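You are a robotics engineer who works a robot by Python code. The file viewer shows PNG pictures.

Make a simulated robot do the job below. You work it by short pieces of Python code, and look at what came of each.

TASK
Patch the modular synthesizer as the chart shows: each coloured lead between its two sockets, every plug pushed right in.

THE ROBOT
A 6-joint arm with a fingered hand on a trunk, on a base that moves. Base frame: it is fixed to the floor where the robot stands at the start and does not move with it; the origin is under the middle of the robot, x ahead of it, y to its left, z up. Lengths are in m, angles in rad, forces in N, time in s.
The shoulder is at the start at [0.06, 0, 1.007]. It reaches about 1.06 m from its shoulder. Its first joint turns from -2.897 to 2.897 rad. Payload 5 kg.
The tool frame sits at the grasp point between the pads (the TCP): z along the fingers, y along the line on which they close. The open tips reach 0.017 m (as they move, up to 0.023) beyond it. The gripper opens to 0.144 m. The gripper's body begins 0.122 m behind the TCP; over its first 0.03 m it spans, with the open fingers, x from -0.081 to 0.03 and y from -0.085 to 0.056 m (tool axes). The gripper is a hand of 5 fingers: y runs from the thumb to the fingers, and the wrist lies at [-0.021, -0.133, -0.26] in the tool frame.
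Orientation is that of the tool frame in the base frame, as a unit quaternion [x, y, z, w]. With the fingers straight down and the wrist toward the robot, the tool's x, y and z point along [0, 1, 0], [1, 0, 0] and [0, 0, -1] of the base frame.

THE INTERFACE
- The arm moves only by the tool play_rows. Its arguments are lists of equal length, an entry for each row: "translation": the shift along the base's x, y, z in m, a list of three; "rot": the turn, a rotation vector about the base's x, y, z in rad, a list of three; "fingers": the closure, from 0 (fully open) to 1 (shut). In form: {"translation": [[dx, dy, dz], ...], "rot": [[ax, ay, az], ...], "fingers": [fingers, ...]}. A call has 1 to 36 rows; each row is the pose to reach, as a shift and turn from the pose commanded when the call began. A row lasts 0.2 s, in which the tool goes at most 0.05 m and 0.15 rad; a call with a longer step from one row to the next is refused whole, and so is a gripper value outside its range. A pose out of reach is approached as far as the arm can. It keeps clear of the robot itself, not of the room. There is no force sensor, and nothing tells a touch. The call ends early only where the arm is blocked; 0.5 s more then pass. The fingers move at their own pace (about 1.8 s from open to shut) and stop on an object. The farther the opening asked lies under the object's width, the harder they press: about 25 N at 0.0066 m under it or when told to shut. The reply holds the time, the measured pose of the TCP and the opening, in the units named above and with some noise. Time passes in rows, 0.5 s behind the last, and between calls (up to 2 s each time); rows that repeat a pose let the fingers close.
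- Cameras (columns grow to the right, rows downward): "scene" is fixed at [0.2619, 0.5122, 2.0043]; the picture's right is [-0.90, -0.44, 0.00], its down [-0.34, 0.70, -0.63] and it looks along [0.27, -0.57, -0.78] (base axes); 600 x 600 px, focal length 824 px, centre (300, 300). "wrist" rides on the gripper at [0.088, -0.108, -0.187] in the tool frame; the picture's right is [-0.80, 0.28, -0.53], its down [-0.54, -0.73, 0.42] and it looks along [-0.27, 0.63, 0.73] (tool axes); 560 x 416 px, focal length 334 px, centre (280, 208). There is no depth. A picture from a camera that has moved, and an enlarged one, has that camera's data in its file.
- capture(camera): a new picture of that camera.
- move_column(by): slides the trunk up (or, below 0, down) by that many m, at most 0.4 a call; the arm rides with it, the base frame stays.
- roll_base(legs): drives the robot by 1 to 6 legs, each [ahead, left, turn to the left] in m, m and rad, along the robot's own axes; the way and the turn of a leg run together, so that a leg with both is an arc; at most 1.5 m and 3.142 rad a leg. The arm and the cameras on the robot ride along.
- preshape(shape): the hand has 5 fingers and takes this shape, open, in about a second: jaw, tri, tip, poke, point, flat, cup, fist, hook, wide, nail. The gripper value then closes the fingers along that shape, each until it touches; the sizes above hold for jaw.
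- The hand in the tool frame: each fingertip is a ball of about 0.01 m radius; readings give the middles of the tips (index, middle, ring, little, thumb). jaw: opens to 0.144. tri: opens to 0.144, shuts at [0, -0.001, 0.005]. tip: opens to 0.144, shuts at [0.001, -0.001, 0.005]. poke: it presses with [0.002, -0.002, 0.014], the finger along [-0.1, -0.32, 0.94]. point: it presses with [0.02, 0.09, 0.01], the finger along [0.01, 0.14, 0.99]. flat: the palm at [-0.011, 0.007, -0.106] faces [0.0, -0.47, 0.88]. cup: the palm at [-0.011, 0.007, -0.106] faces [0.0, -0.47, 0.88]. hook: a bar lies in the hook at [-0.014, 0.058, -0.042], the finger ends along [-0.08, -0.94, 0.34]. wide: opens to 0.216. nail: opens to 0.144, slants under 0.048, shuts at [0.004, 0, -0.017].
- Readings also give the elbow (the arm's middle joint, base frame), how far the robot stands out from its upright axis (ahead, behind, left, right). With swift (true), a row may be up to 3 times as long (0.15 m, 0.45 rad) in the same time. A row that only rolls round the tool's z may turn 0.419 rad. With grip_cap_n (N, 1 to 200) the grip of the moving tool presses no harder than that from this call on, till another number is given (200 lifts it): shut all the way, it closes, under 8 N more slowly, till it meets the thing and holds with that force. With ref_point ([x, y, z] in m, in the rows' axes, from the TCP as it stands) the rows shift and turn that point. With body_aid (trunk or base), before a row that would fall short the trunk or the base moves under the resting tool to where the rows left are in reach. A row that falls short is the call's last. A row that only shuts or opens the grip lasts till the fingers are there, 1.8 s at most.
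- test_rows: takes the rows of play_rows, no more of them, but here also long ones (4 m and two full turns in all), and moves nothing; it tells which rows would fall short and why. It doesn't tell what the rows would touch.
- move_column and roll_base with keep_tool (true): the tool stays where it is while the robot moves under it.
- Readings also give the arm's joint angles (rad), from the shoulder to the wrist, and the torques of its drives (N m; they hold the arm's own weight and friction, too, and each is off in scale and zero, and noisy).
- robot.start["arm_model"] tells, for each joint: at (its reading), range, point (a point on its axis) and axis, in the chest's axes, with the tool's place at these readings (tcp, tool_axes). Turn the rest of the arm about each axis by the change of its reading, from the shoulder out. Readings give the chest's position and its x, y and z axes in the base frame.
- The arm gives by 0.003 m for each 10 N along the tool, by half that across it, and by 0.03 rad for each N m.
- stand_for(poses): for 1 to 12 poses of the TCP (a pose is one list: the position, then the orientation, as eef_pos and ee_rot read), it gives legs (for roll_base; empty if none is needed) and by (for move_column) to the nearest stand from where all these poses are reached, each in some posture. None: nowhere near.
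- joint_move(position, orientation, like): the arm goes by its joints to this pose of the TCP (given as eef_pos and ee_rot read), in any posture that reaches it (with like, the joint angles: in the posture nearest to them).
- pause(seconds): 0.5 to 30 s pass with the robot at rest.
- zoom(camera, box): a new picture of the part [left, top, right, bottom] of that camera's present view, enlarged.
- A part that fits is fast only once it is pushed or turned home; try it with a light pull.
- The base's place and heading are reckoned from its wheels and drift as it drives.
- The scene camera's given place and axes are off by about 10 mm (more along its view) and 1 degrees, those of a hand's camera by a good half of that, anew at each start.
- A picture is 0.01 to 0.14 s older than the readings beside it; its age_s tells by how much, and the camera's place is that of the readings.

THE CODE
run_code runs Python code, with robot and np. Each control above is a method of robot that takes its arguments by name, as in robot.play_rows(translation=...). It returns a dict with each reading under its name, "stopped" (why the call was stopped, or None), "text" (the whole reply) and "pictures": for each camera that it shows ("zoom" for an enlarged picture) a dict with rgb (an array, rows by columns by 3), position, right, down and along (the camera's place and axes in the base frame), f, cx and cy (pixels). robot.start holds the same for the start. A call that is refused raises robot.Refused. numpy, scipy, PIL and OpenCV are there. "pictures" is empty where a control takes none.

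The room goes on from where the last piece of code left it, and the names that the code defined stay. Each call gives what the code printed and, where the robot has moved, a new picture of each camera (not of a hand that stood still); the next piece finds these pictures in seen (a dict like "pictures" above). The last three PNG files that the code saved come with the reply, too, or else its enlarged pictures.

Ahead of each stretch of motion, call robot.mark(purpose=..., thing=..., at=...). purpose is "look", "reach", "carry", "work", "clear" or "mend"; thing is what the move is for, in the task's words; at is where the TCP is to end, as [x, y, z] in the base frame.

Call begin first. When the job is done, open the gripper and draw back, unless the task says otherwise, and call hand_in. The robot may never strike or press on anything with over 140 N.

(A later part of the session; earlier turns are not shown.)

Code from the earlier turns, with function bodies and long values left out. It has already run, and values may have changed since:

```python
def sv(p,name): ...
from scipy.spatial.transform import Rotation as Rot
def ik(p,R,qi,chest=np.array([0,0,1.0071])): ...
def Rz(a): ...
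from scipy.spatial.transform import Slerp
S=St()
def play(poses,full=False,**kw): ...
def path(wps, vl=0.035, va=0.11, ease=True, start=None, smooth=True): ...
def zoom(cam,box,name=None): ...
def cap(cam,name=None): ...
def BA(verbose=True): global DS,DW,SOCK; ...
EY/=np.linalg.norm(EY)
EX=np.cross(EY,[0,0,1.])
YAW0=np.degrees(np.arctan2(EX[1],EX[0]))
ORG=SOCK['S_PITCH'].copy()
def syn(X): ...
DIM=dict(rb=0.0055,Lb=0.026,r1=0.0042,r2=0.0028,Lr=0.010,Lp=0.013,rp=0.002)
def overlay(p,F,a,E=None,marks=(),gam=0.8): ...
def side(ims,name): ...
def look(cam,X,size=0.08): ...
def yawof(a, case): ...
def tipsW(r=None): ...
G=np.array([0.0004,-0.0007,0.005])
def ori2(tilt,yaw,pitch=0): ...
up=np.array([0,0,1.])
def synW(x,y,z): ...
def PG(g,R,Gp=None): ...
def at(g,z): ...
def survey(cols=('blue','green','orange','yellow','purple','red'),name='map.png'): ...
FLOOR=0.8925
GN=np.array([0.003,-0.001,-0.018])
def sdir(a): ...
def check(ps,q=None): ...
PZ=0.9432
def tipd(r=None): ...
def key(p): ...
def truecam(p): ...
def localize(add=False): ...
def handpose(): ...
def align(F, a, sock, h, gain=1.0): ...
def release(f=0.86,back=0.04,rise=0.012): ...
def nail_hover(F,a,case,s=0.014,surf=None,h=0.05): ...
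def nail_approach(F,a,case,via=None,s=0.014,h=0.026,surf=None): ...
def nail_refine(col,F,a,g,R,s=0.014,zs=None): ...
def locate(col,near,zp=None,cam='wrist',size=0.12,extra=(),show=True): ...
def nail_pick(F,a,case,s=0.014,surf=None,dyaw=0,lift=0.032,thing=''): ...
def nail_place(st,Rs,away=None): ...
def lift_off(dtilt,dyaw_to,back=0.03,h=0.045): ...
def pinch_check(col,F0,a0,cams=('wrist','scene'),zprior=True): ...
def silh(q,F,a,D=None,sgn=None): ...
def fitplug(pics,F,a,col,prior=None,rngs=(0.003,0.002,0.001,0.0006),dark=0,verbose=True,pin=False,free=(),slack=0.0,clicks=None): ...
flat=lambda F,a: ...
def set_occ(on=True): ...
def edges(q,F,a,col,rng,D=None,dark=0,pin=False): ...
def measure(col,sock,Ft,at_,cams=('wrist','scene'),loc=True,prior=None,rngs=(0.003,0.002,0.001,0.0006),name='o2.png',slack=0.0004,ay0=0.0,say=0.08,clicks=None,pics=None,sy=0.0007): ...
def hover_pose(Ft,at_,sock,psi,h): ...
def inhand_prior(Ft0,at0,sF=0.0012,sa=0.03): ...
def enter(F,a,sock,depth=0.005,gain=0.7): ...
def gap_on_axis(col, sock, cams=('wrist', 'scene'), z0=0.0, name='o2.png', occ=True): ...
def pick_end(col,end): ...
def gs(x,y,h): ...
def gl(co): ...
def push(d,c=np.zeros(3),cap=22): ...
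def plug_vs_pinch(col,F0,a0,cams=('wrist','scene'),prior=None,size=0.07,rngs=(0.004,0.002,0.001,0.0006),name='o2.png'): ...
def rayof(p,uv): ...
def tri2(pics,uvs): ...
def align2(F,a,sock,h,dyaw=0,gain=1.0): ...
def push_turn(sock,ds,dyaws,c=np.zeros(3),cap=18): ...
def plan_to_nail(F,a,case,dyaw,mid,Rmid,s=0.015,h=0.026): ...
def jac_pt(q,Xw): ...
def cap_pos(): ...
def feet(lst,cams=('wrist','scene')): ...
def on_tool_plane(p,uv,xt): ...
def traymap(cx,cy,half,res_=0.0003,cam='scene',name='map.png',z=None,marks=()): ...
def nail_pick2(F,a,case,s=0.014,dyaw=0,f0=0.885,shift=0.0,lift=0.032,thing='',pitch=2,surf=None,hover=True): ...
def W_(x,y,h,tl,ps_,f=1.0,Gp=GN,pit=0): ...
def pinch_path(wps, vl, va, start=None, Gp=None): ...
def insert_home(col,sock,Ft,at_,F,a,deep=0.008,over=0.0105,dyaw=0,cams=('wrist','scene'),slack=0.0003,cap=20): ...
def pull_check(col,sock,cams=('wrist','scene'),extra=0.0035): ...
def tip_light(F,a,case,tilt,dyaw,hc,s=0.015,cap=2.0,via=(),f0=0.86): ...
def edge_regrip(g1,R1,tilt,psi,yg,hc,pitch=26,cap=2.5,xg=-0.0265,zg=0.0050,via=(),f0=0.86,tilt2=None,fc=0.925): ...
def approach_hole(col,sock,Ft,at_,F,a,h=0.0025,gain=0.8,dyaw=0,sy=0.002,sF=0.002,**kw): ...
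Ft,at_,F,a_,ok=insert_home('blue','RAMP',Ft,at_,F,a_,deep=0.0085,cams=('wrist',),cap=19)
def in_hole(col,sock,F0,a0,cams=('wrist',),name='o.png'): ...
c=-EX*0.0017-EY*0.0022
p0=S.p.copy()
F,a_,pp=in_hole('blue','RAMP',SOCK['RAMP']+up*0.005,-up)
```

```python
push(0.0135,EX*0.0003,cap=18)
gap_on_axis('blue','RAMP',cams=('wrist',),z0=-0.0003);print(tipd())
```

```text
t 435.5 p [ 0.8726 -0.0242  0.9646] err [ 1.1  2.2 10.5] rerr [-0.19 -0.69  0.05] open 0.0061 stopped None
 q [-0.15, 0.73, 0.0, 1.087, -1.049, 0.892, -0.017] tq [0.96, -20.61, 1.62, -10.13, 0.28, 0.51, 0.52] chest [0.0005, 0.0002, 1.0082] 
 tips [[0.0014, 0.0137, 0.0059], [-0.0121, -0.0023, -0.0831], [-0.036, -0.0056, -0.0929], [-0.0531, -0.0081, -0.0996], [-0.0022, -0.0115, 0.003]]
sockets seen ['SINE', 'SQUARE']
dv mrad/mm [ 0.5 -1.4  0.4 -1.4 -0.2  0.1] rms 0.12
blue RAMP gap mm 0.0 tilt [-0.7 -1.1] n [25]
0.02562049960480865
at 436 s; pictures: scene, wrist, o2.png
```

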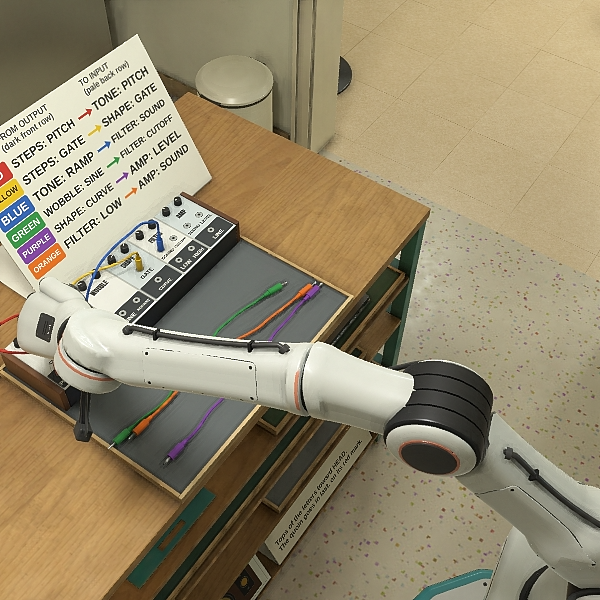

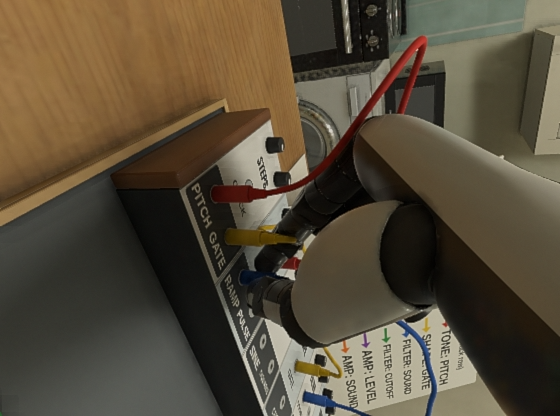

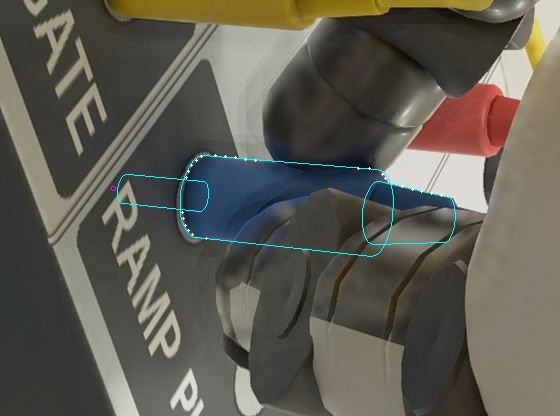

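```python
za=look('wrist',SOCK['RAMP']+up*0.002,0.022);zb=look('wrist',SOCK['S_GATE']+up*0.002,0.022)
side([overlay(i,None,None,gam=0.55) for i in (za,zb)],'a.png')
pull_check('blue','RAMP',cams=('wrist',),extra=0.004)
```

```text
t 436.7 p [ 0.8739 -0.026   0.9664] err [ 2.4  0.4 -2.2] rerr [-0.01 -0.17  0.04] open 0.005 stopped None
 q [-0.147, 0.728, 0.0, 1.075, -1.03, 0.909, -0.049] tq [2.09, -36.16, 1.62, -19.94, -1.78, -1.6, 0.11] chest [0.0025, 0.0011, 1.0083] 
 tips [[0.0015, 0.0141, 0.0049], [-0.0121, -0.0023, -0.0831], [-0.036, -0.0056, -0.0929], [-0.0531, -0.0081, -0.0996], [-0.0005, -0.0112, 0.0039]]
sockets seen ['SINE', 'SQUARE', 'CURVE']
dv mrad/mm [ 1.7  0.1 -0.1  0.3  0.1  0.5] rms 0.34
blue RAMP gap mm -0.15 tilt [0.6 0.4] n [33]
at 437 s; pictures: scene, wrist, a.png, o.png
```

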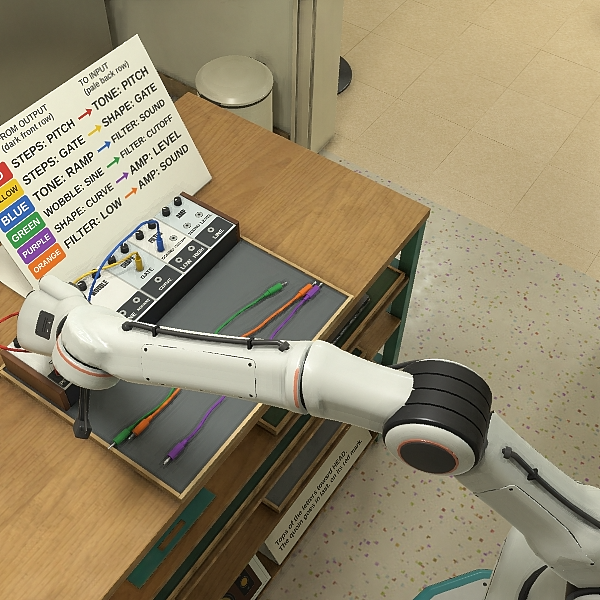

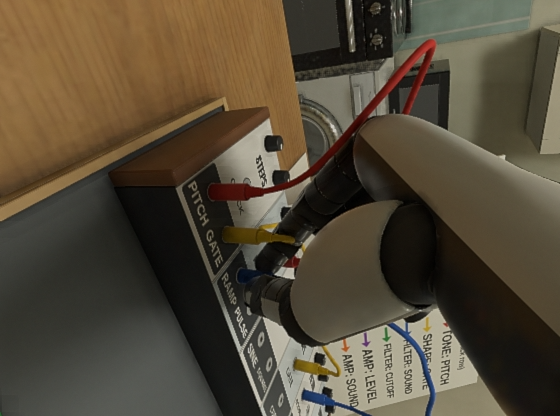

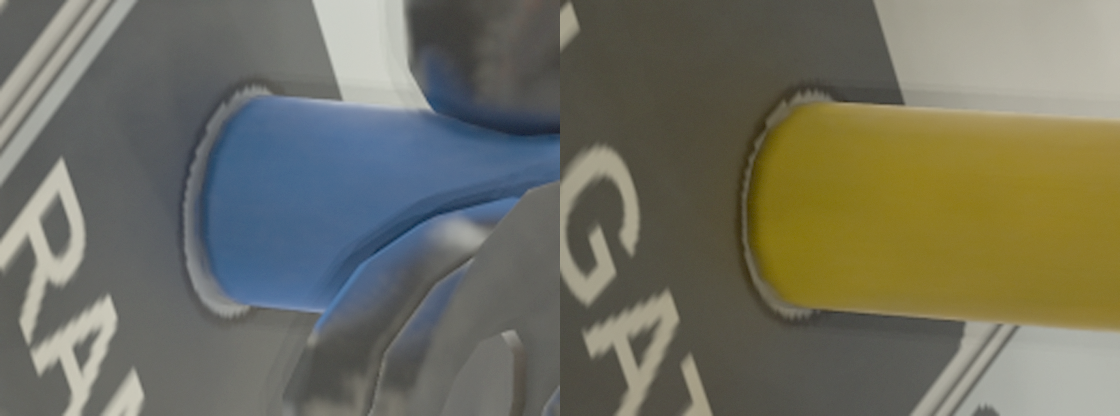

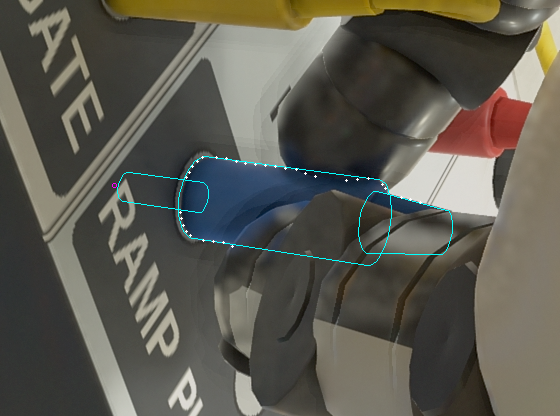

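```python
push(0.0155,-EY*0.0012-EX*0.0003,cap=21)
za=look('wrist',SOCK['RAMP']+up*0.002,0.022)
gap_on_axis('blue','RAMP',cams=('wrist',),z0=-0.0003);print(tipd())
side([overlay(i,None,None,gam=0.55) for i in (za,zb)],'a.png')
```

```text
t 438.1 p [ 0.8739 -0.0258  0.9645] err [ 2.9  1.8 11.4] rerr [-0.07 -0.94  0.05] open 0.0052 stopped None
 q [-0.148, 0.726, 0.0, 1.091, -1.051, 0.888, -0.012] tq [1.85, -18.47, 1.53, -7.89, 0.37, 0.7, 0.55] chest [0.0013, 0.0012, 1.0086] 
 tips [[0.0036, 0.0143, 0.0059], [-0.0121, -0.0023, -0.0831], [-0.036, -0.0056, -0.0929], [-0.0531, -0.0081, -0.0996], [0.0002, -0.01, 0.0043]]
sockets seen ['SINE', 'SQUARE', 'CURVE']
dv mrad/mm [ 1.5 -0.8  0.3 -0.3  0.1  0.4] rms 0.31
blue RAMP gap mm -0.07 tilt [-0.1 -0.4] n [27]
0.02458881859707782
at 438 s; pictures: scene, wrist, o2.png, a.png
```

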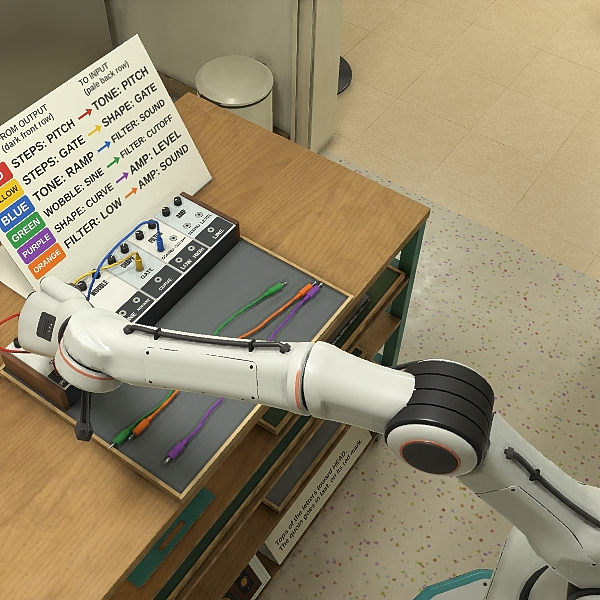

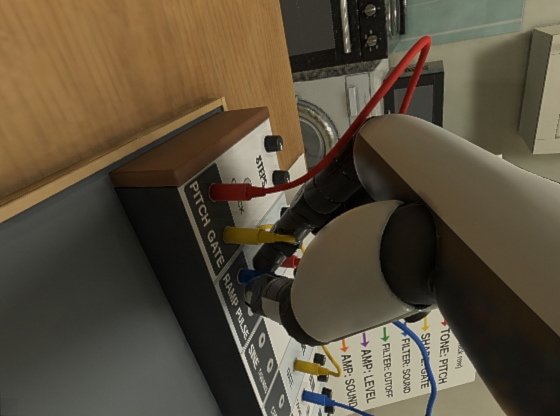

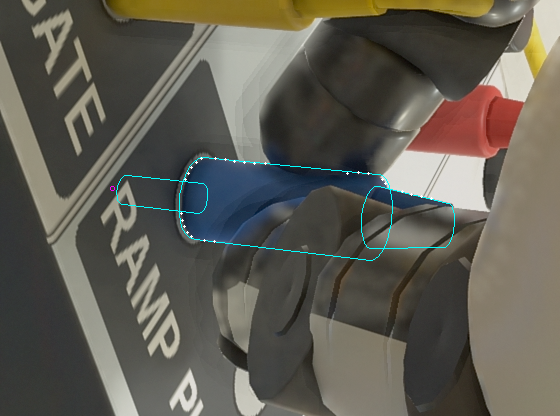

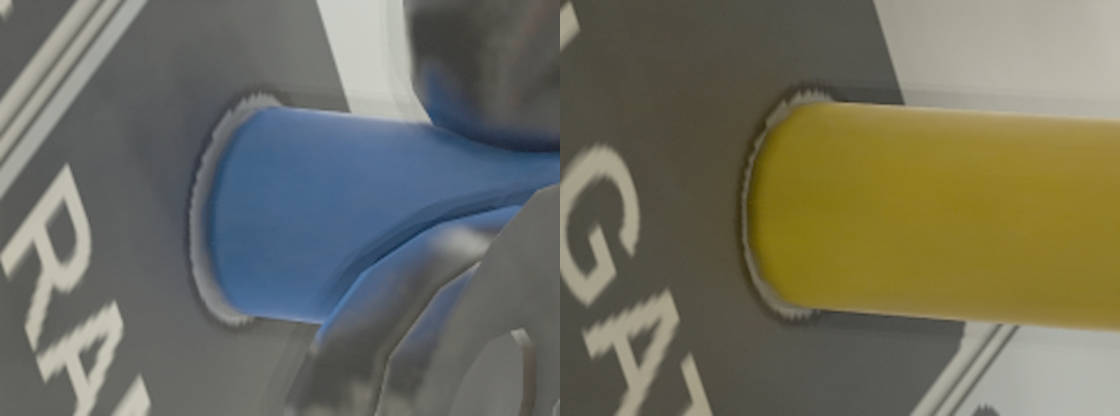

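```python
qL=np.array(S.last['joint angles'])
for nm_,Xw in (('pinch',SOCK['RAMP']+up*0.019),('yellowtop',SOCK['S_GATE']+up*0.04),('redtop',SOCK['S_PITCH']+up*0.04)):
    print(nm_,(-jac_pt(qL,Xw)@np.array([0,0,18.5])).round(2))
print('measured [0.7 14.8 0 11.2 1.66 2.43 0.29]')
p0=S.p.copy();R_=S.R.copy()
ps=[(p0+up*0.005,R_,1.0),(p0+up*0.010,R_,1.0),(p0+up*0.0125,R_,1.0),(p0+up*0.0125,R_,0.87)]
play(ps,True)
```

```text
pinch [-0.01 14.8   0.    9.92  2.68  1.86  0.42]
yellowtop [-0.01 15.    0.   10.12  2.05  1.75 -0.06]
redtop [-0.01 15.18  0.   10.29  1.48  1.64 -0.49]
measured [0.7 14.8 0 11.2 1.66 2.43 0.29]
t 439.8 p [ 0.8713 -0.0289  0.9646] err [ 0.3 -1.3 -1. ] rerr [-0.05  0.01  0.07] open 0.0192 stopped None
 q [-0.145, 0.726, 0.0, 1.082, -1.033, 0.904, -0.044] tq [1.13, -32.59, 1.53, -18.98, -1.27, -1.57, 0.28] chest [0.0008, 0.0006, 1.0073] 
 tips [[0.0002, 0.02, 0.0058], [-0.0122, -0.0047, -0.0669], [-0.0348, -0.0093, -0.0791], [-0.0518, -0.0108, -0.0907], [-0.0002, -0.0215, 0.0036]]
at 440 s; pictures: scene, wrist
```

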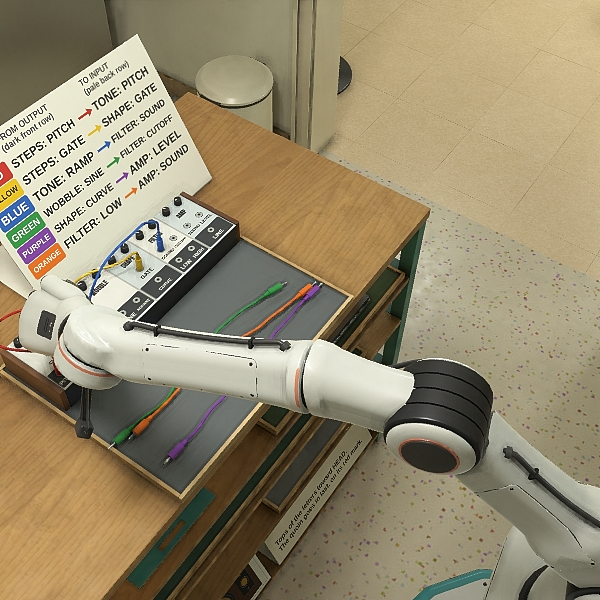

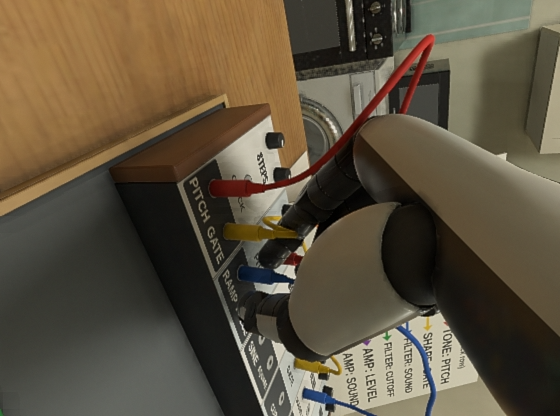

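```python
gap_on_axis('blue','RAMP',cams=('wrist',),z0=-0.0003)
gap_on_axis('yellow','S_GATE',cams=('wrist',),z0=-0.0003,name='o.png',occ=False)
gap_on_axis('red','S_PITCH',cams=('wrist',),z0=-0.0003,name='o.png',occ=False)
zs=[look('wrist',SOCK[k_]+up*0.002,0.022) for k_ in ('RAMP','S_GATE','S_PITCH')]
side([overlay(i,None,None,gam=0.55).crop((100,0,500,416)) for i in zs],'a.png')
```

```text
sockets seen ['SQUARE', 'CUTOFF', 'CURVE']
dv mrad/mm [ 1.8 -0.4  0.  -0.2 -0.2  0.3] rms 0.16
blue RAMP gap mm -0.32 tilt [0.7 0.3] n [38]
sockets seen ['SQUARE', 'CURVE']
dv mrad/mm [ 1.5 -0.4  0.1 -0.2 -0.3  0.3] rms 0.24
yellow S_GATE gap mm -0.89 tilt [0.4 0. ] n [56]
sockets seen ['SQUARE', 'CURVE']
dv mrad/mm [ 1.6 -0.4  0.1 -0.2 -0.3  0.3] rms 0.24
red S_PITCH gap mm -0.54 tilt [ 0.  -0.1] n [56]
at 440 s; pictures: o2.png, o.png, a.png
```

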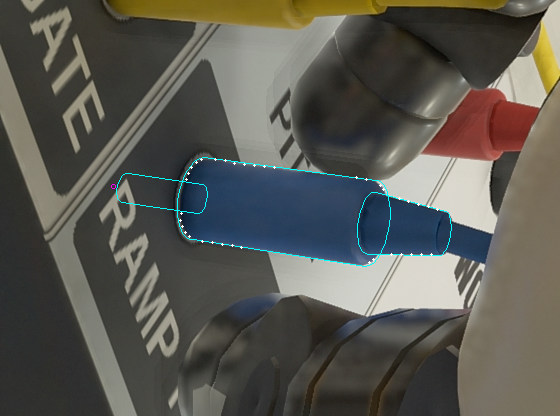

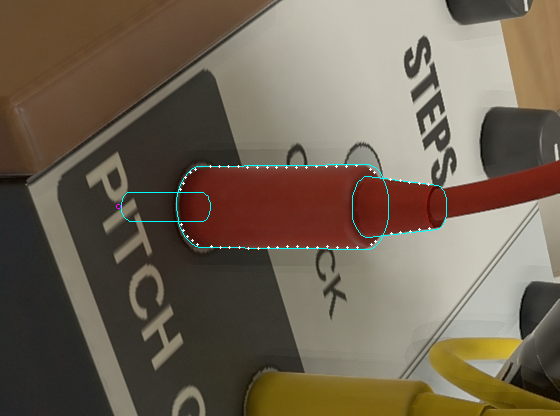

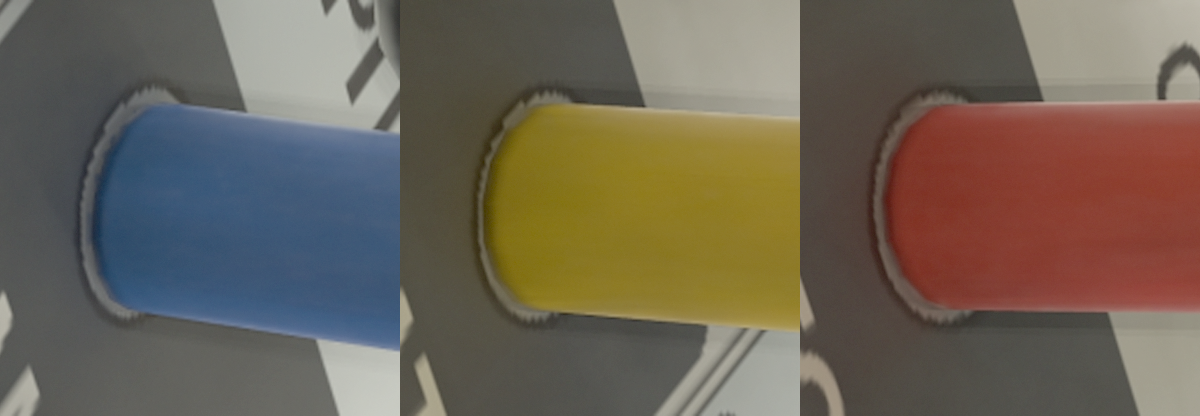

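```python
Ra=ori2(30,YAW0+14,3);Rb=ori2(6,YAW0-12,2)
wp=[(synW(-0.003,-0.064,0.040),S.R,0.87),(synW(-0.016,-0.057,0.063),S.R,0.87),(synW(-0.07,-0.07,0.068),Ra,0.8),(synW(-0.135,-0.19,0.045),ori2(14,YAW0-2,2),0.55),(gs(-0.148,-0.33,0.062),Rb,0.25)]
ps=pinch_path(wp,0.028,0.11);check(ps)
robot.mark(purpose='clear',thing='blue plug in TONE: RAMP',at=PG(wp[2][0],wp[2][1]).tolist())
play(ps[:6])
robot.mark(purpose='reach',thing='green lead, right plug',at=PG(gs(-0.148,-0.355,0.0105),Rb,GN).tolist())
play(ps[6:],True)
r=robot.preshape(shape='nail');S.f=0.0;S.last=r
Fg,ag=locate('green',gs(-0.148,-0.356,0),size=0.10)
gap_on_axis('blue','RAMP',cams=('scene',),z0=-0.0003,occ=False)
PL=survey(cols=('green','orange','purple'))
```

```text
rows 16 ikerr 0.0 max step [0.06 0.13 0.   0.18 0.08 0.1  0.11] min|q6| 0.59 end [ 0.4   0.31  0.    1.64 -0.26  0.59 -0.15]
t 441.5 p [ 0.7808 -0.0301  1.0132] err [1.7 1.3 0.7] rerr [ 0.15 -0.24  0.12] open 0.0357 stopped None
t 444.6 p [ 0.6891 -0.2652  0.96  ] err [-0.5 -0.   0.5] rerr [-0.14  0.04  0.07] open 0.1101 stopped None
 q [0.398, 0.307, 0.0, 1.646, -0.269, 0.586, -0.143] tq [1.08, -24.26, 1.5, -18.66, -0.23, -2.3, 0.25] chest [0.0011, -0.001, 1.0077] 
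 tips [[0.0002, 0.0636, 0.006], [-0.0122, -0.0047, -0.0669], [-0.0341, -0.0097, -0.0782], [-0.0509, -0.0121, -0.0882], [0.0006, -0.066, 0.0047]]
green centre [-149.2 -352.6  -44.5] dir [-105.7   -0.2] n 56
blue RAMP gap mm -0.82 tilt [0.9 0.6] n [54]
green centre [-295.2   35.9] dir 90.2 n 16
green centre [-148.4 -351.8] dir -105.5 n 56
green centre [-129.    13.6] dir 84.8 n 56
orange centre [-288.   -80.7] dir -73.8 n 18
orange centre [-195.8 -411.9] dir 88.5 n 0
orange centre [-141.5  -15.5] dir 87.7 n 56
purple centre [-210.6  -14.6] dir 88.1 n 56
purple centre [-204.8 -384.7] dir -94.3 n 44
at 470 s; pictures: scene, wrist, o.png, o2.png, map.png
```

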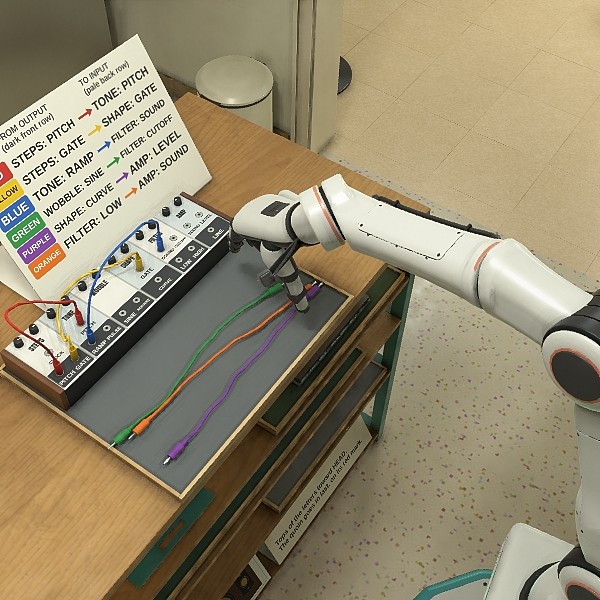

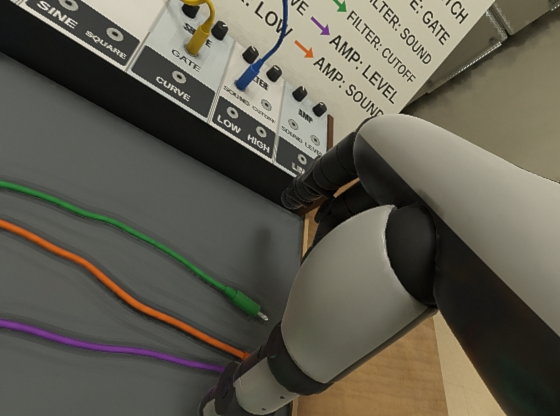

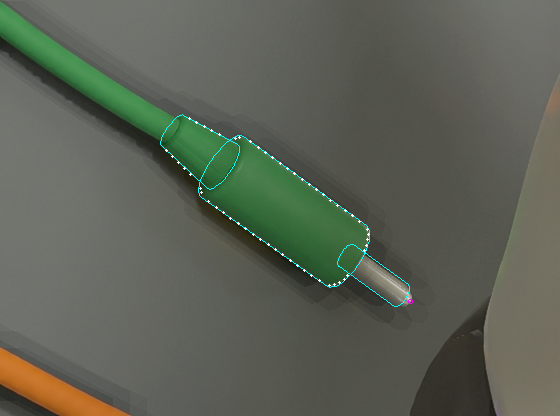

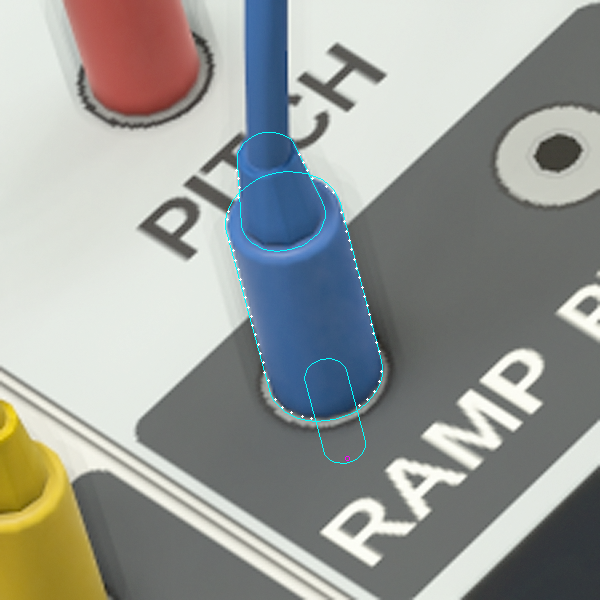

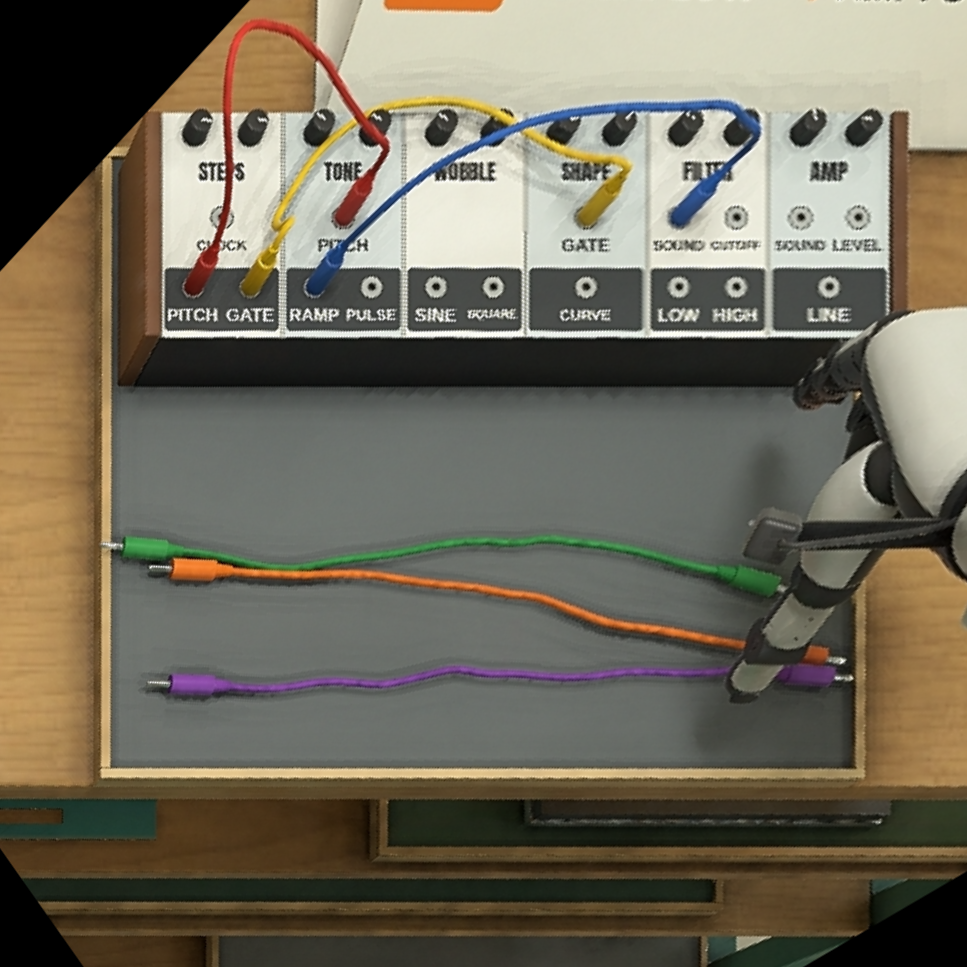

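```python
def nail_descend(F,a,case,dyaw,f0=0.875,s=0.014,pitch=2,h=0.026,h0=0.05):
    ah=np.array([a[0],a[1],0]);ah/=np.linalg.norm(ah)
    R=ori2(0,yawof(ah,case)+dyaw,pitch);Ph=PG(at(F-ah*s,FLOOR+h0),R,GN)
    sl=Slerp([0,1],Rot.from_matrix([S.R,R]));n=max(8,int(np.ceil(Rot.from_matrix(R@S.R.T).magnitude()/0.1)));p0=S.p.copy()
    sm=lambda t:t*t*(3-2*t)
    ps=[(p0+(Ph-p0)*sm((i+1)/n),sl(sm((i+1)/n)).as_matrix(),min(f0,0.125*(i+1))) for i in range(n)]
    ps+=[(Ph-up*(h0-h)*k_,R,f0) for k_ in (0.35,0.75,1.0)]
    check(ps);play(ps,True);print(tipd())
nail_descend(Fg,ag,'A',-5)
Fg,ag=locate('green',Fg-ag*0.013,size=0.08,show=False)
ok=tipd()<0.05 and nail_pick2(Fg,ag,'A',dyaw=-5,f0=0.875,thing='green lead, right plug',hover=False)
if ok:
    st=at(synW(0.002,-0.360,0),PZ);Rs=ori2(4,YAW0+14,0)
    robot.mark(purpose='carry',thing='green lead, right plug: to the panel for a pin-down grip',at=PG(st+up*0.0122,Rs,GN).tolist())
    ps=pinch_path([(synW(-0.125,-0.395,0.012),ori2(0,YAW0-12,1),1),(synW(-0.055,-0.385,0.040),ori2(3,YAW0+4),1),(st+up*0.026-EY*0.008,Rs,1)],0.018,0.11,Gp=GN);check(ps)
    play(ps,True);print(tipd())
    PL=survey(cols=('green','orange'))
```

```text
rows 11 ikerr 0.0 max step [0.01 0.01 0.   0.01 0.01 0.02 0.02] min|q6| 0.45 end [ 0.46  0.38  0.    1.7  -0.2   0.45  0.01]
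t 475.0 p [ 0.6855 -0.2882  0.8994] err [ 0.5  1.6 -1.1] rerr [-0.3   0.07 -0.06] open 0.0172 stopped None
 q [0.452, 0.379, 0.0, 1.705, -0.213, 0.438, 0.024] tq [1.54, -25.82, 1.43, -17.71, -0.09, -2.45, 0.21] chest [0.0011, -0.0011, 1.0077] 
 tips [[0.005, 0.0139, -0.018], [-0.0127, -0.005, -0.0689], [-0.0343, -0.0102, -0.0815], [-0.0513, -0.0111, -0.0901], [0.0036, -0.0176, -0.02]]
0.03159446153995982
green centre [-147.4 -351.4  -44.5] dir [-105.4    0.1] n 34
rows 4 ikerr 0.0 max step [0.   0.02 0.   0.   0.02 0.01 0.01] min|q6| 0.41 end [ 0.45  0.4   0.    1.71 -0.19  0.41  0.02]
t 475.9 p [ 0.6869 -0.2886  0.8852] err [-0.   0.3  0.2] rerr [-0.24 -0.03 -0.22] open 0.0172 stopped None
[array([-128. , -356.6,  -40.3]), array([-165.3, -344.2,  -39.4])]
t 476.6 p [ 0.6872 -0.2887  0.8855] err [0.3 0.2 0.5] rerr [-0.24 -0.03 -0.22] open 0.0075 stopped None
t 478.1 p [ 0.6869 -0.2891  0.916 ] err [-0.  -0.2 -1. ] rerr [-0.24 -0.03 -0.22] open 0.0066 stopped None
 q [0.449, 0.363, 0.0, 1.681, -0.22, 0.48, 0.01] tq [1.37, -24.47, 1.68, -18.26, -0.1, -2.25, 0.16] chest [0.0011, -0.0011, 1.0077] 
 tips [[0.0047, 0.0124, -0.0168], [-0.0116, -0.0029, -0.0808], [-0.0357, -0.0076, -0.0915], [-0.0524, -0.0076, -0.0971], [0.003, -0.0145, -0.0186]]
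tips 0.02701370022784735
rows 13 ikerr 0.0 max step [0.03 0.08 0.   0.13 0.09 0.08 0.16] min|q6| 0.48 end [ 0.49  1.    0.    0.55  0.01  1.21 -1.04]
t 482.0 p [ 0.8314 -0.3278  0.9512] err [-2.   0.9 -0.3] rerr [ 0.28 -0.29 -0.44] open 0.0066 stopped None
 q [0.494, 0.963, 0.0, 0.616, 0.035, 1.173, -1.037] tq [1.25, -36.42, 1.52, -18.81, 0.71, -1.17, 0.2] chest [0.0008, -0.0016, 1.0079] 
 tips [[0.0047, 0.0124, -0.0168], [-0.0116, -0.0029, -0.0808], [-0.0357, -0.0076, -0.0915], [-0.0524, -0.0076, -0.0971], [0.003, -0.0145, -0.0186]]
0.02701370022784735
green centre [-295.4   34.9] dir 90.1 n 16
green centre [-127.8  -36.1] dir 101.0 n 56
green centre [  34.3 -398.3] dir -62.5 n 20
orange centre [-292.   -80.2] dir 82.2 n 11
orange centre [-288.9  -13.5] dir -70.2 n 15
orange centre [-191.9 -382. ] dir -103.0 n 41
orange centre [-143.6  -15.4] dir 87.5 n 56
at 482 s; pictures: scene, wrist, o.png, map.png
```

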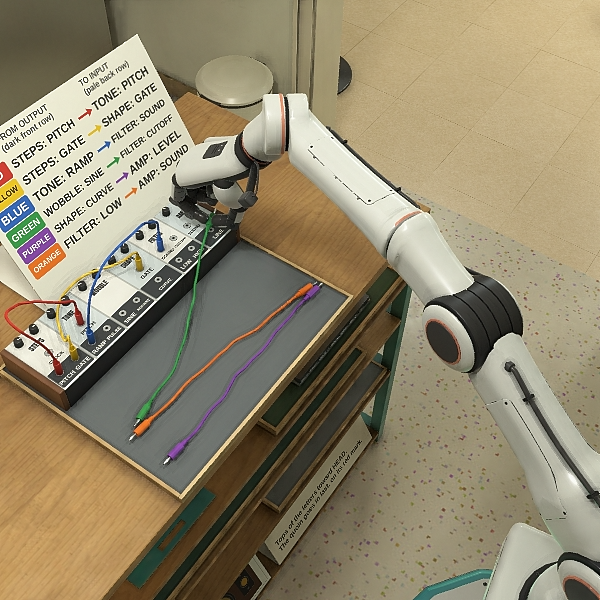

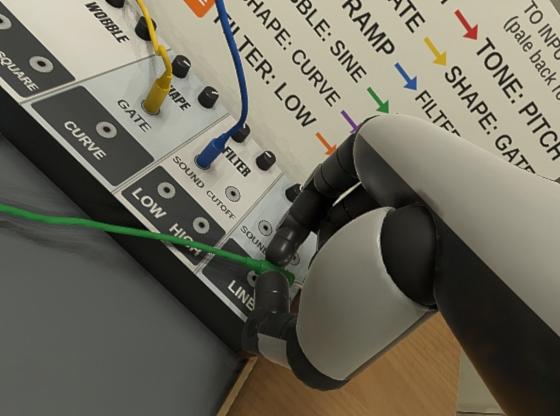

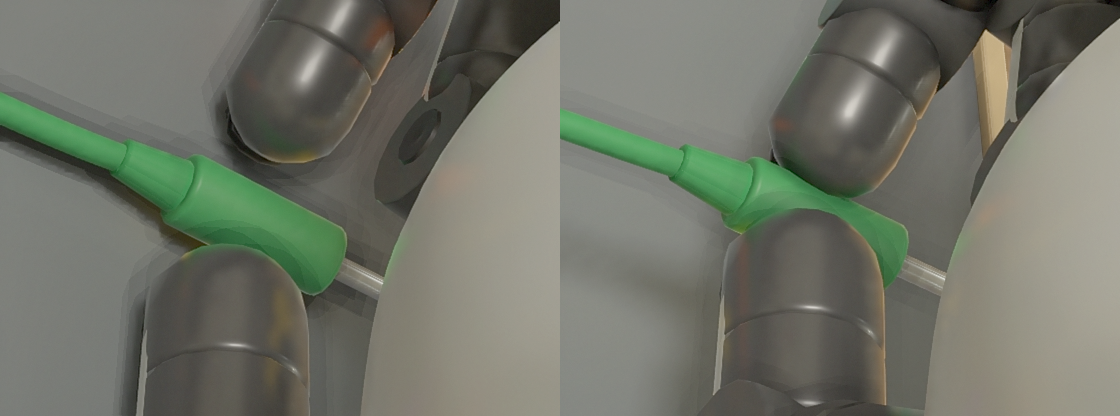

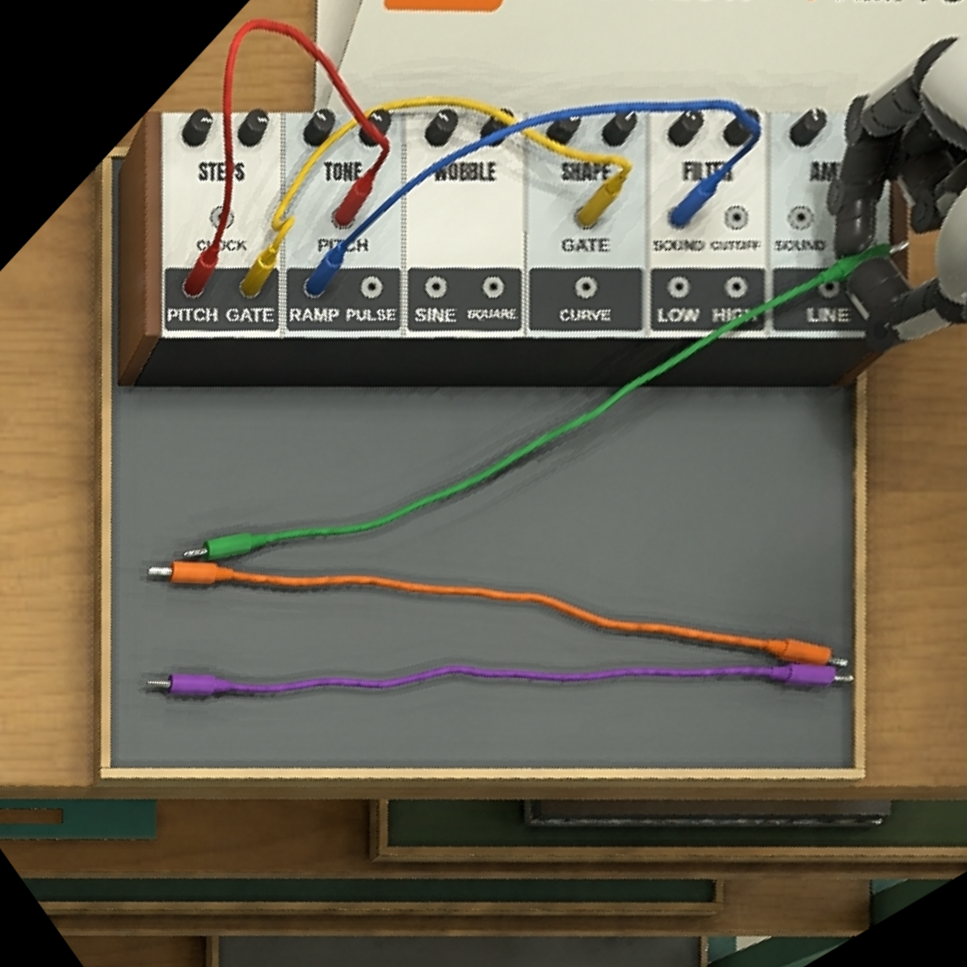

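```python
sv(cap('wrist'),'w.png'); sv(zoom('scene',[50,170,420,540]),'s.png')
print(S.f,tipd(),(syn(S.p+S.R@GN)*1000).round(1))
print(G,GN)
import linecache
ks=sorted([k for k in linecache.cache if k.startswith('code')],key=lambda k:int(''.join(c for c in k if c.isdigit()) or 0))
print(ks[-8:])
```

```text
1.0 0.02701370022784735 [   2.  -368.    27.1]
[ 0.0004 -0.0007  0.005 ] [ 0.003 -0.001 -0.018]
['code177', 'code178', 'code179', 'code180', 'code181', 'code182', 'code183', 'code184']
at 482 s; pictures: w.png, s.png
```

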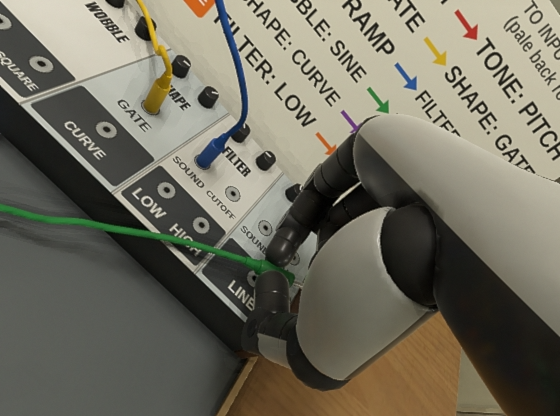

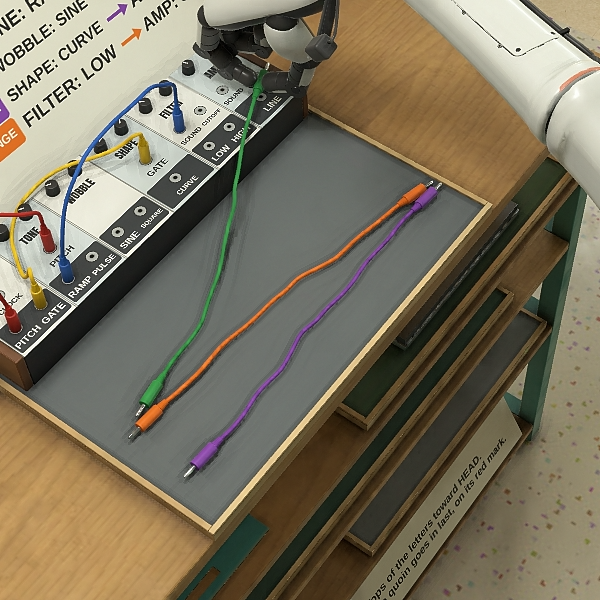

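```python
st=at(synW(0.002,-0.359,0),PZ);Rs=ori2(4,YAW0+14,0)
robot.mark(purpose='carry',thing='green lead, right plug: to the panel for a pin-down grip',at=PG(st+up*0.0124,Rs,GN).tolist())
ps=path([(PG(st+up*0.0124,Rs,GN),Rs,1.0)],vl=0.008);ps+=[(ps[-1][0],Rs,0.85)]
check(ps);play(ps,True)
Fg,ag=locate('green',st,zp=ORG[2]+0.0058,size=0.08)
print('rel yaw A',yawof(ag,'A')-YAW0,[(syn(t_)*1000).round(1) for t_ in tipsW()])
```

```text
rows 6 ikerr 0.0 max step [0.   0.03 0.   0.05 0.02 0.03 0.  ] min|q6| 1.14 end [ 0.48  0.97  0.    0.64  0.04  1.14 -1.03]
t 485.1 p [ 0.8349 -0.3191  0.9365] err [ 0.2  0.7 -1.4] rerr [ 0.03 -0.04  0.04] open 0.0229 stopped None
 q [0.482, 0.956, 0.0, 0.661, 0.049, 1.129, -1.03] tq [0.57, -35.67, 1.45, -18.43, 0.73, -1.09, 0.21] chest [0.0009, -0.0016, 1.0079] 
 tips [[0.0044, 0.0208, -0.0153], [-0.0135, -0.0066, -0.0668], [-0.0362, -0.0104, -0.0798], [-0.0522, -0.0117, -0.0881], [0.003, -0.0229, -0.0173]]
green centre [   3.  -364.2    5.7] dir [-65.   -0.4] n 49
rel yaw A 25.022572896568345 [array([  23. , -351.9,    9.3]), array([ -19.1, -363.7,   11.4])]
at 485 s; pictures: scene, wrist, o.png
```

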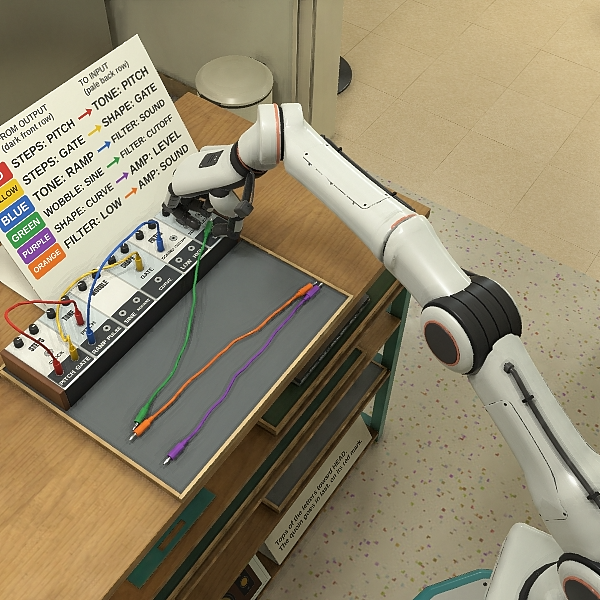

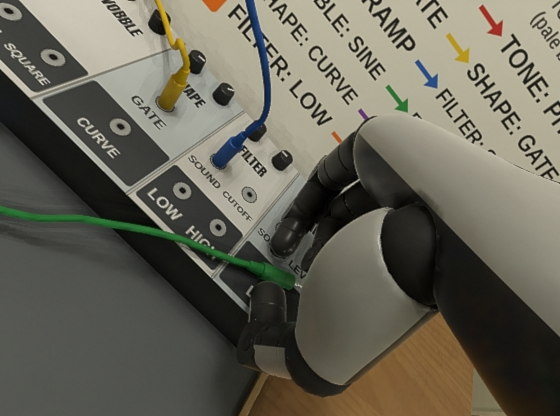

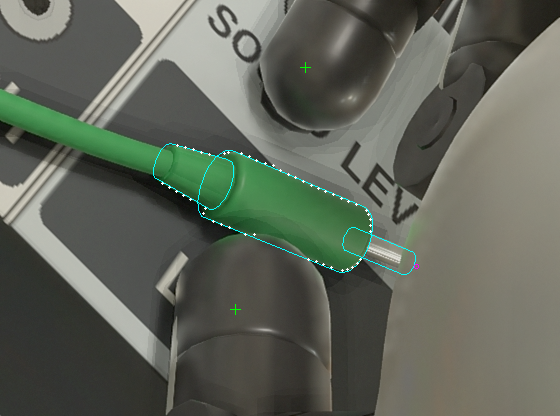

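```python
lift_off(18,YAW0+17)
r=robot.preshape(shape='tip');S.f=0.0;S.last=r
Fg,ag=locate('green',Fg-ag*0.013,zp=ORG[2]+0.0058,size=0.1)
print('rel yaw A',yawof(ag,'A')-YAW0)
q=np.array(S.last['joint angles'])
for tl in (35,45,56):
    print(tl,[float(round(ik(PG(at(Fg,PZ+0.011),ori2(tl,YAW0+ps_,2)),ori2(tl,YAW0+ps_,2),q)[0][5],2)) for ps_ in (10,15,20,25,30,40)])
```

```text
rows 6 ikerr 0.0 max step [0.02 0.1  0.   0.14 0.02 0.11 0.01] min|q6| 0.85 end [ 0.43  0.68  0.    1.04 -0.04  0.85 -1.  ]
t 486.8 p [ 0.8061 -0.3149  0.9826] err [ 1.1  0.5 -0.3] rerr [-0.08 -0.39  0.37] open 0.0236 stopped None
green centre [   2.4 -364.7    5.5] dir [-65.5  -0.1] n 54
rel yaw A 24.474482603973282
35 [0.56, 0.5, 0.46, 0.45, 0.47, 0.6]
45 [0.53, 0.42, 0.32, 0.23, 0.2, 0.32]
56 [0.62, 0.49, 0.37, 0.26, 0.15, -0.16]
at 488 s; pictures: scene, wrist, o.png
```

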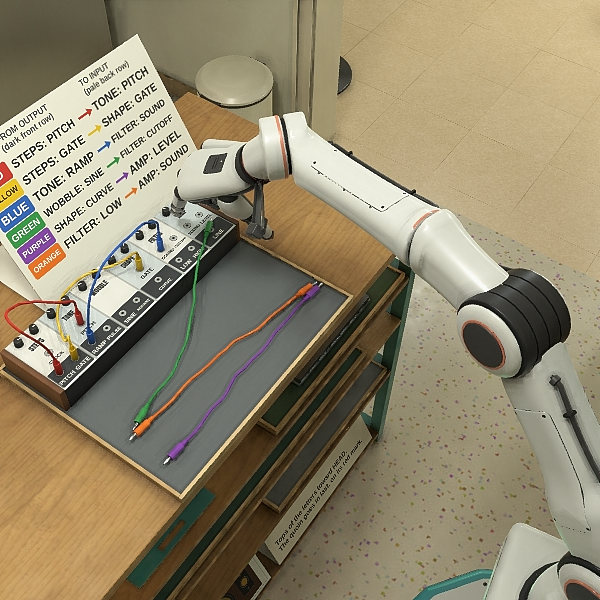

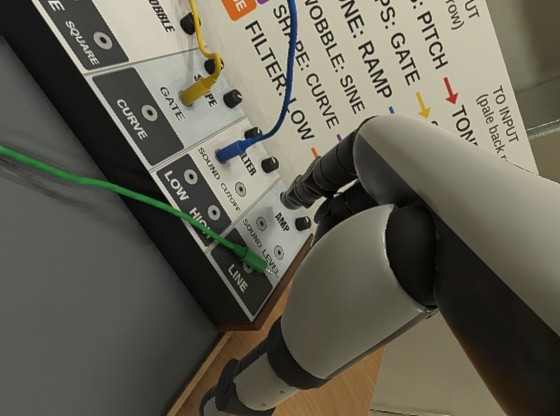

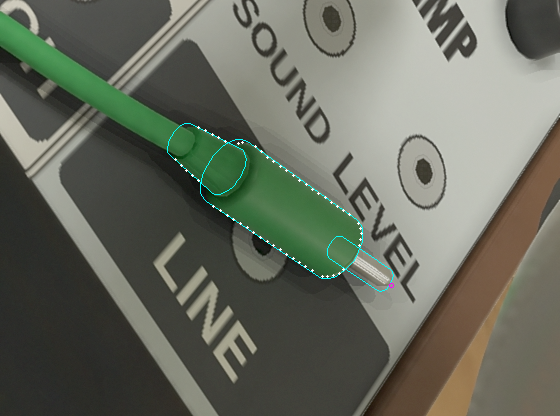

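```python
g,R=tip_light(Fg,ag,'A',54,-9,0.0112,s=0.0145)
F2,a2=locate('green',g,zp=ORG[2]+0.0058,size=0.07)
print([(syn(t)*1000).round(1) for t in tipsW()],(syn(F2-a2*0.0145)*1000).round(1),(syn(g)*1000).round(1),tipd())
```

```text
rows 10 ikerr 0.0 max step [0.03 0.02 0.   0.05 0.32 0.1  0.27] min|q6| 0.46 end [ 0.22  0.62  0.    1.39 -1.52  0.48  0.34]
t 490.5 p [ 0.8349 -0.3154  0.9708] err [ 2.4  0.6 -0.9] rerr [ 0.14 -0.08 -0.13] open 0.0212 stopped None
 q [0.218, 0.613, 0.0, 1.393, -1.524, 0.487, 0.356] tq [1.32, -30.73, 1.59, -19.18, -0.9, -0.28, 0.35] chest [0.0015, -0.0009, 1.0073] 
 tips [[0.0007, 0.0179, 0.0061], [-0.0116, -0.0049, -0.0666], [-0.0348, -0.0098, -0.079], [-0.0512, -0.0124, -0.088], [0.0, -0.0215, 0.004]]
green centre [   4.6 -364.1    4.8] dir [-66.8   0.1] n 46
[array([  22.2, -358.1,   25.2]), array([ -16.2, -367.3,   25.5])] [   4.  -362.7    4.8] [   1.8 -363.3   12.3] 0.03946213374869635
at 491 s; pictures: scene, wrist, o.png
```

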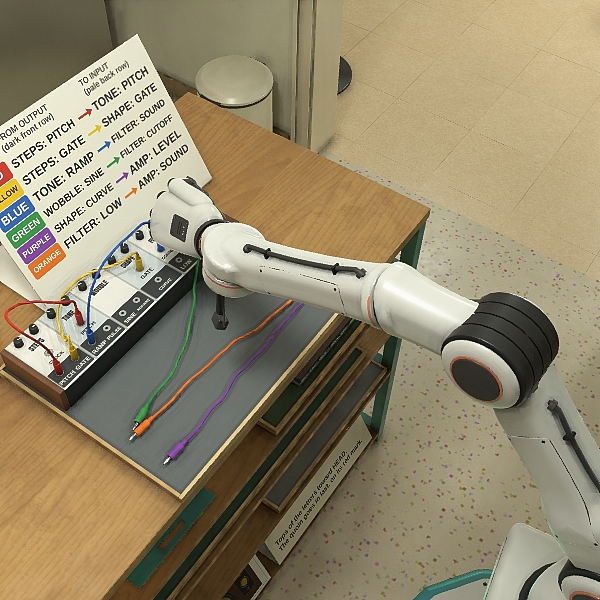

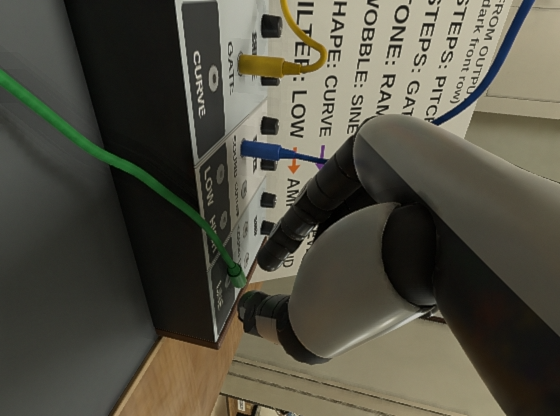

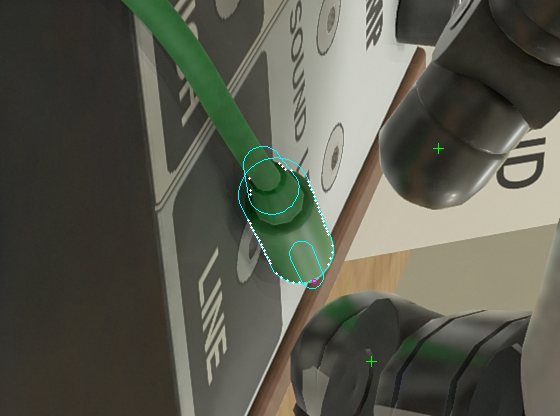

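```python
g3,R3=edge_regrip(g+at(ag,0)*0.0015,R,56,10,-0.360,0.0112,via=[(-0.010,-0.362,55,12)])
localize()
a0=Rz(YAW0-80)@np.array([1.,0,0]);F0=at(g3+a0*0.016,ORG[2]+0.0057)
try:
    F,a_,off=plug_vs_pinch('green',F0,a0,cams=('wrist',),prior=lambda F,a:np.array([(F[2]-ORG[2]-0.0057)/0.0005,a[2]/0.03]),rngs=(0.005,0.003,0.002,0.001,0.0006))
    print((syn(F-a_*0.016)*1000).round(1))
except Exception as e: print(e)
```

```text
t 492.9 p [ 0.8338 -0.3148  0.9572] err [ 0.9  2.6 -0.5] rerr [ 0.14 -0.08 -0.13] open 0.0047 stopped None
light 0.026031711430484165
rows 13 ikerr 0.0 max step [0.01 0.01 0.   0.05 0.18 0.07 0.22] min|q6| 0.48 end [ 0.2   0.58  0.    1.72 -2.58  0.86  1.5 ]
t 494.6 p [ 0.8088 -0.3071  0.9575] err [ 1.   1.8 -0.1] rerr [-0.15  0.28 -0.02] open 0.004 stopped None
at edge 0.02654995291897897
t 496.9 p [ 0.8044 -0.3088  0.9512] err [ 0.3 -0.2 -0.1] rerr [0.08 0.04 0.27] open 0.009 stopped None
 q [0.201, 0.569, 0.0, 1.731, -2.587, 0.857, 1.508] tq [1.43, -28.72, 1.51, -16.59, -0.96, 2.61, 0.39] chest [0.0013, -0.0009, 1.0073] 
 tips [[0.0009, 0.0162, 0.0057], [-0.0123, -0.0056, -0.0669], [-0.0354, -0.0093, -0.0787], [-0.0523, -0.0126, -0.0883], [-0.0007, -0.016, 0.0044]]
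tips [array([ -10.8, -357.7,   12.6]), array([ -40.2, -362.8,    0.4])] 0.032265926300045995 cam h over tray 40
sockets seen []
n [24] pinch from front -8.6 offset tool [ 0.2  0.4 -0.1] syn [0.3 0.3 0.1] a_t [-0.3615  0.4345  0.825 ] dir [-52.2   2.5]
[ -40.8 -340.5    5. ]
at 497 s; pictures: scene, wrist, o.png, o2.png
```

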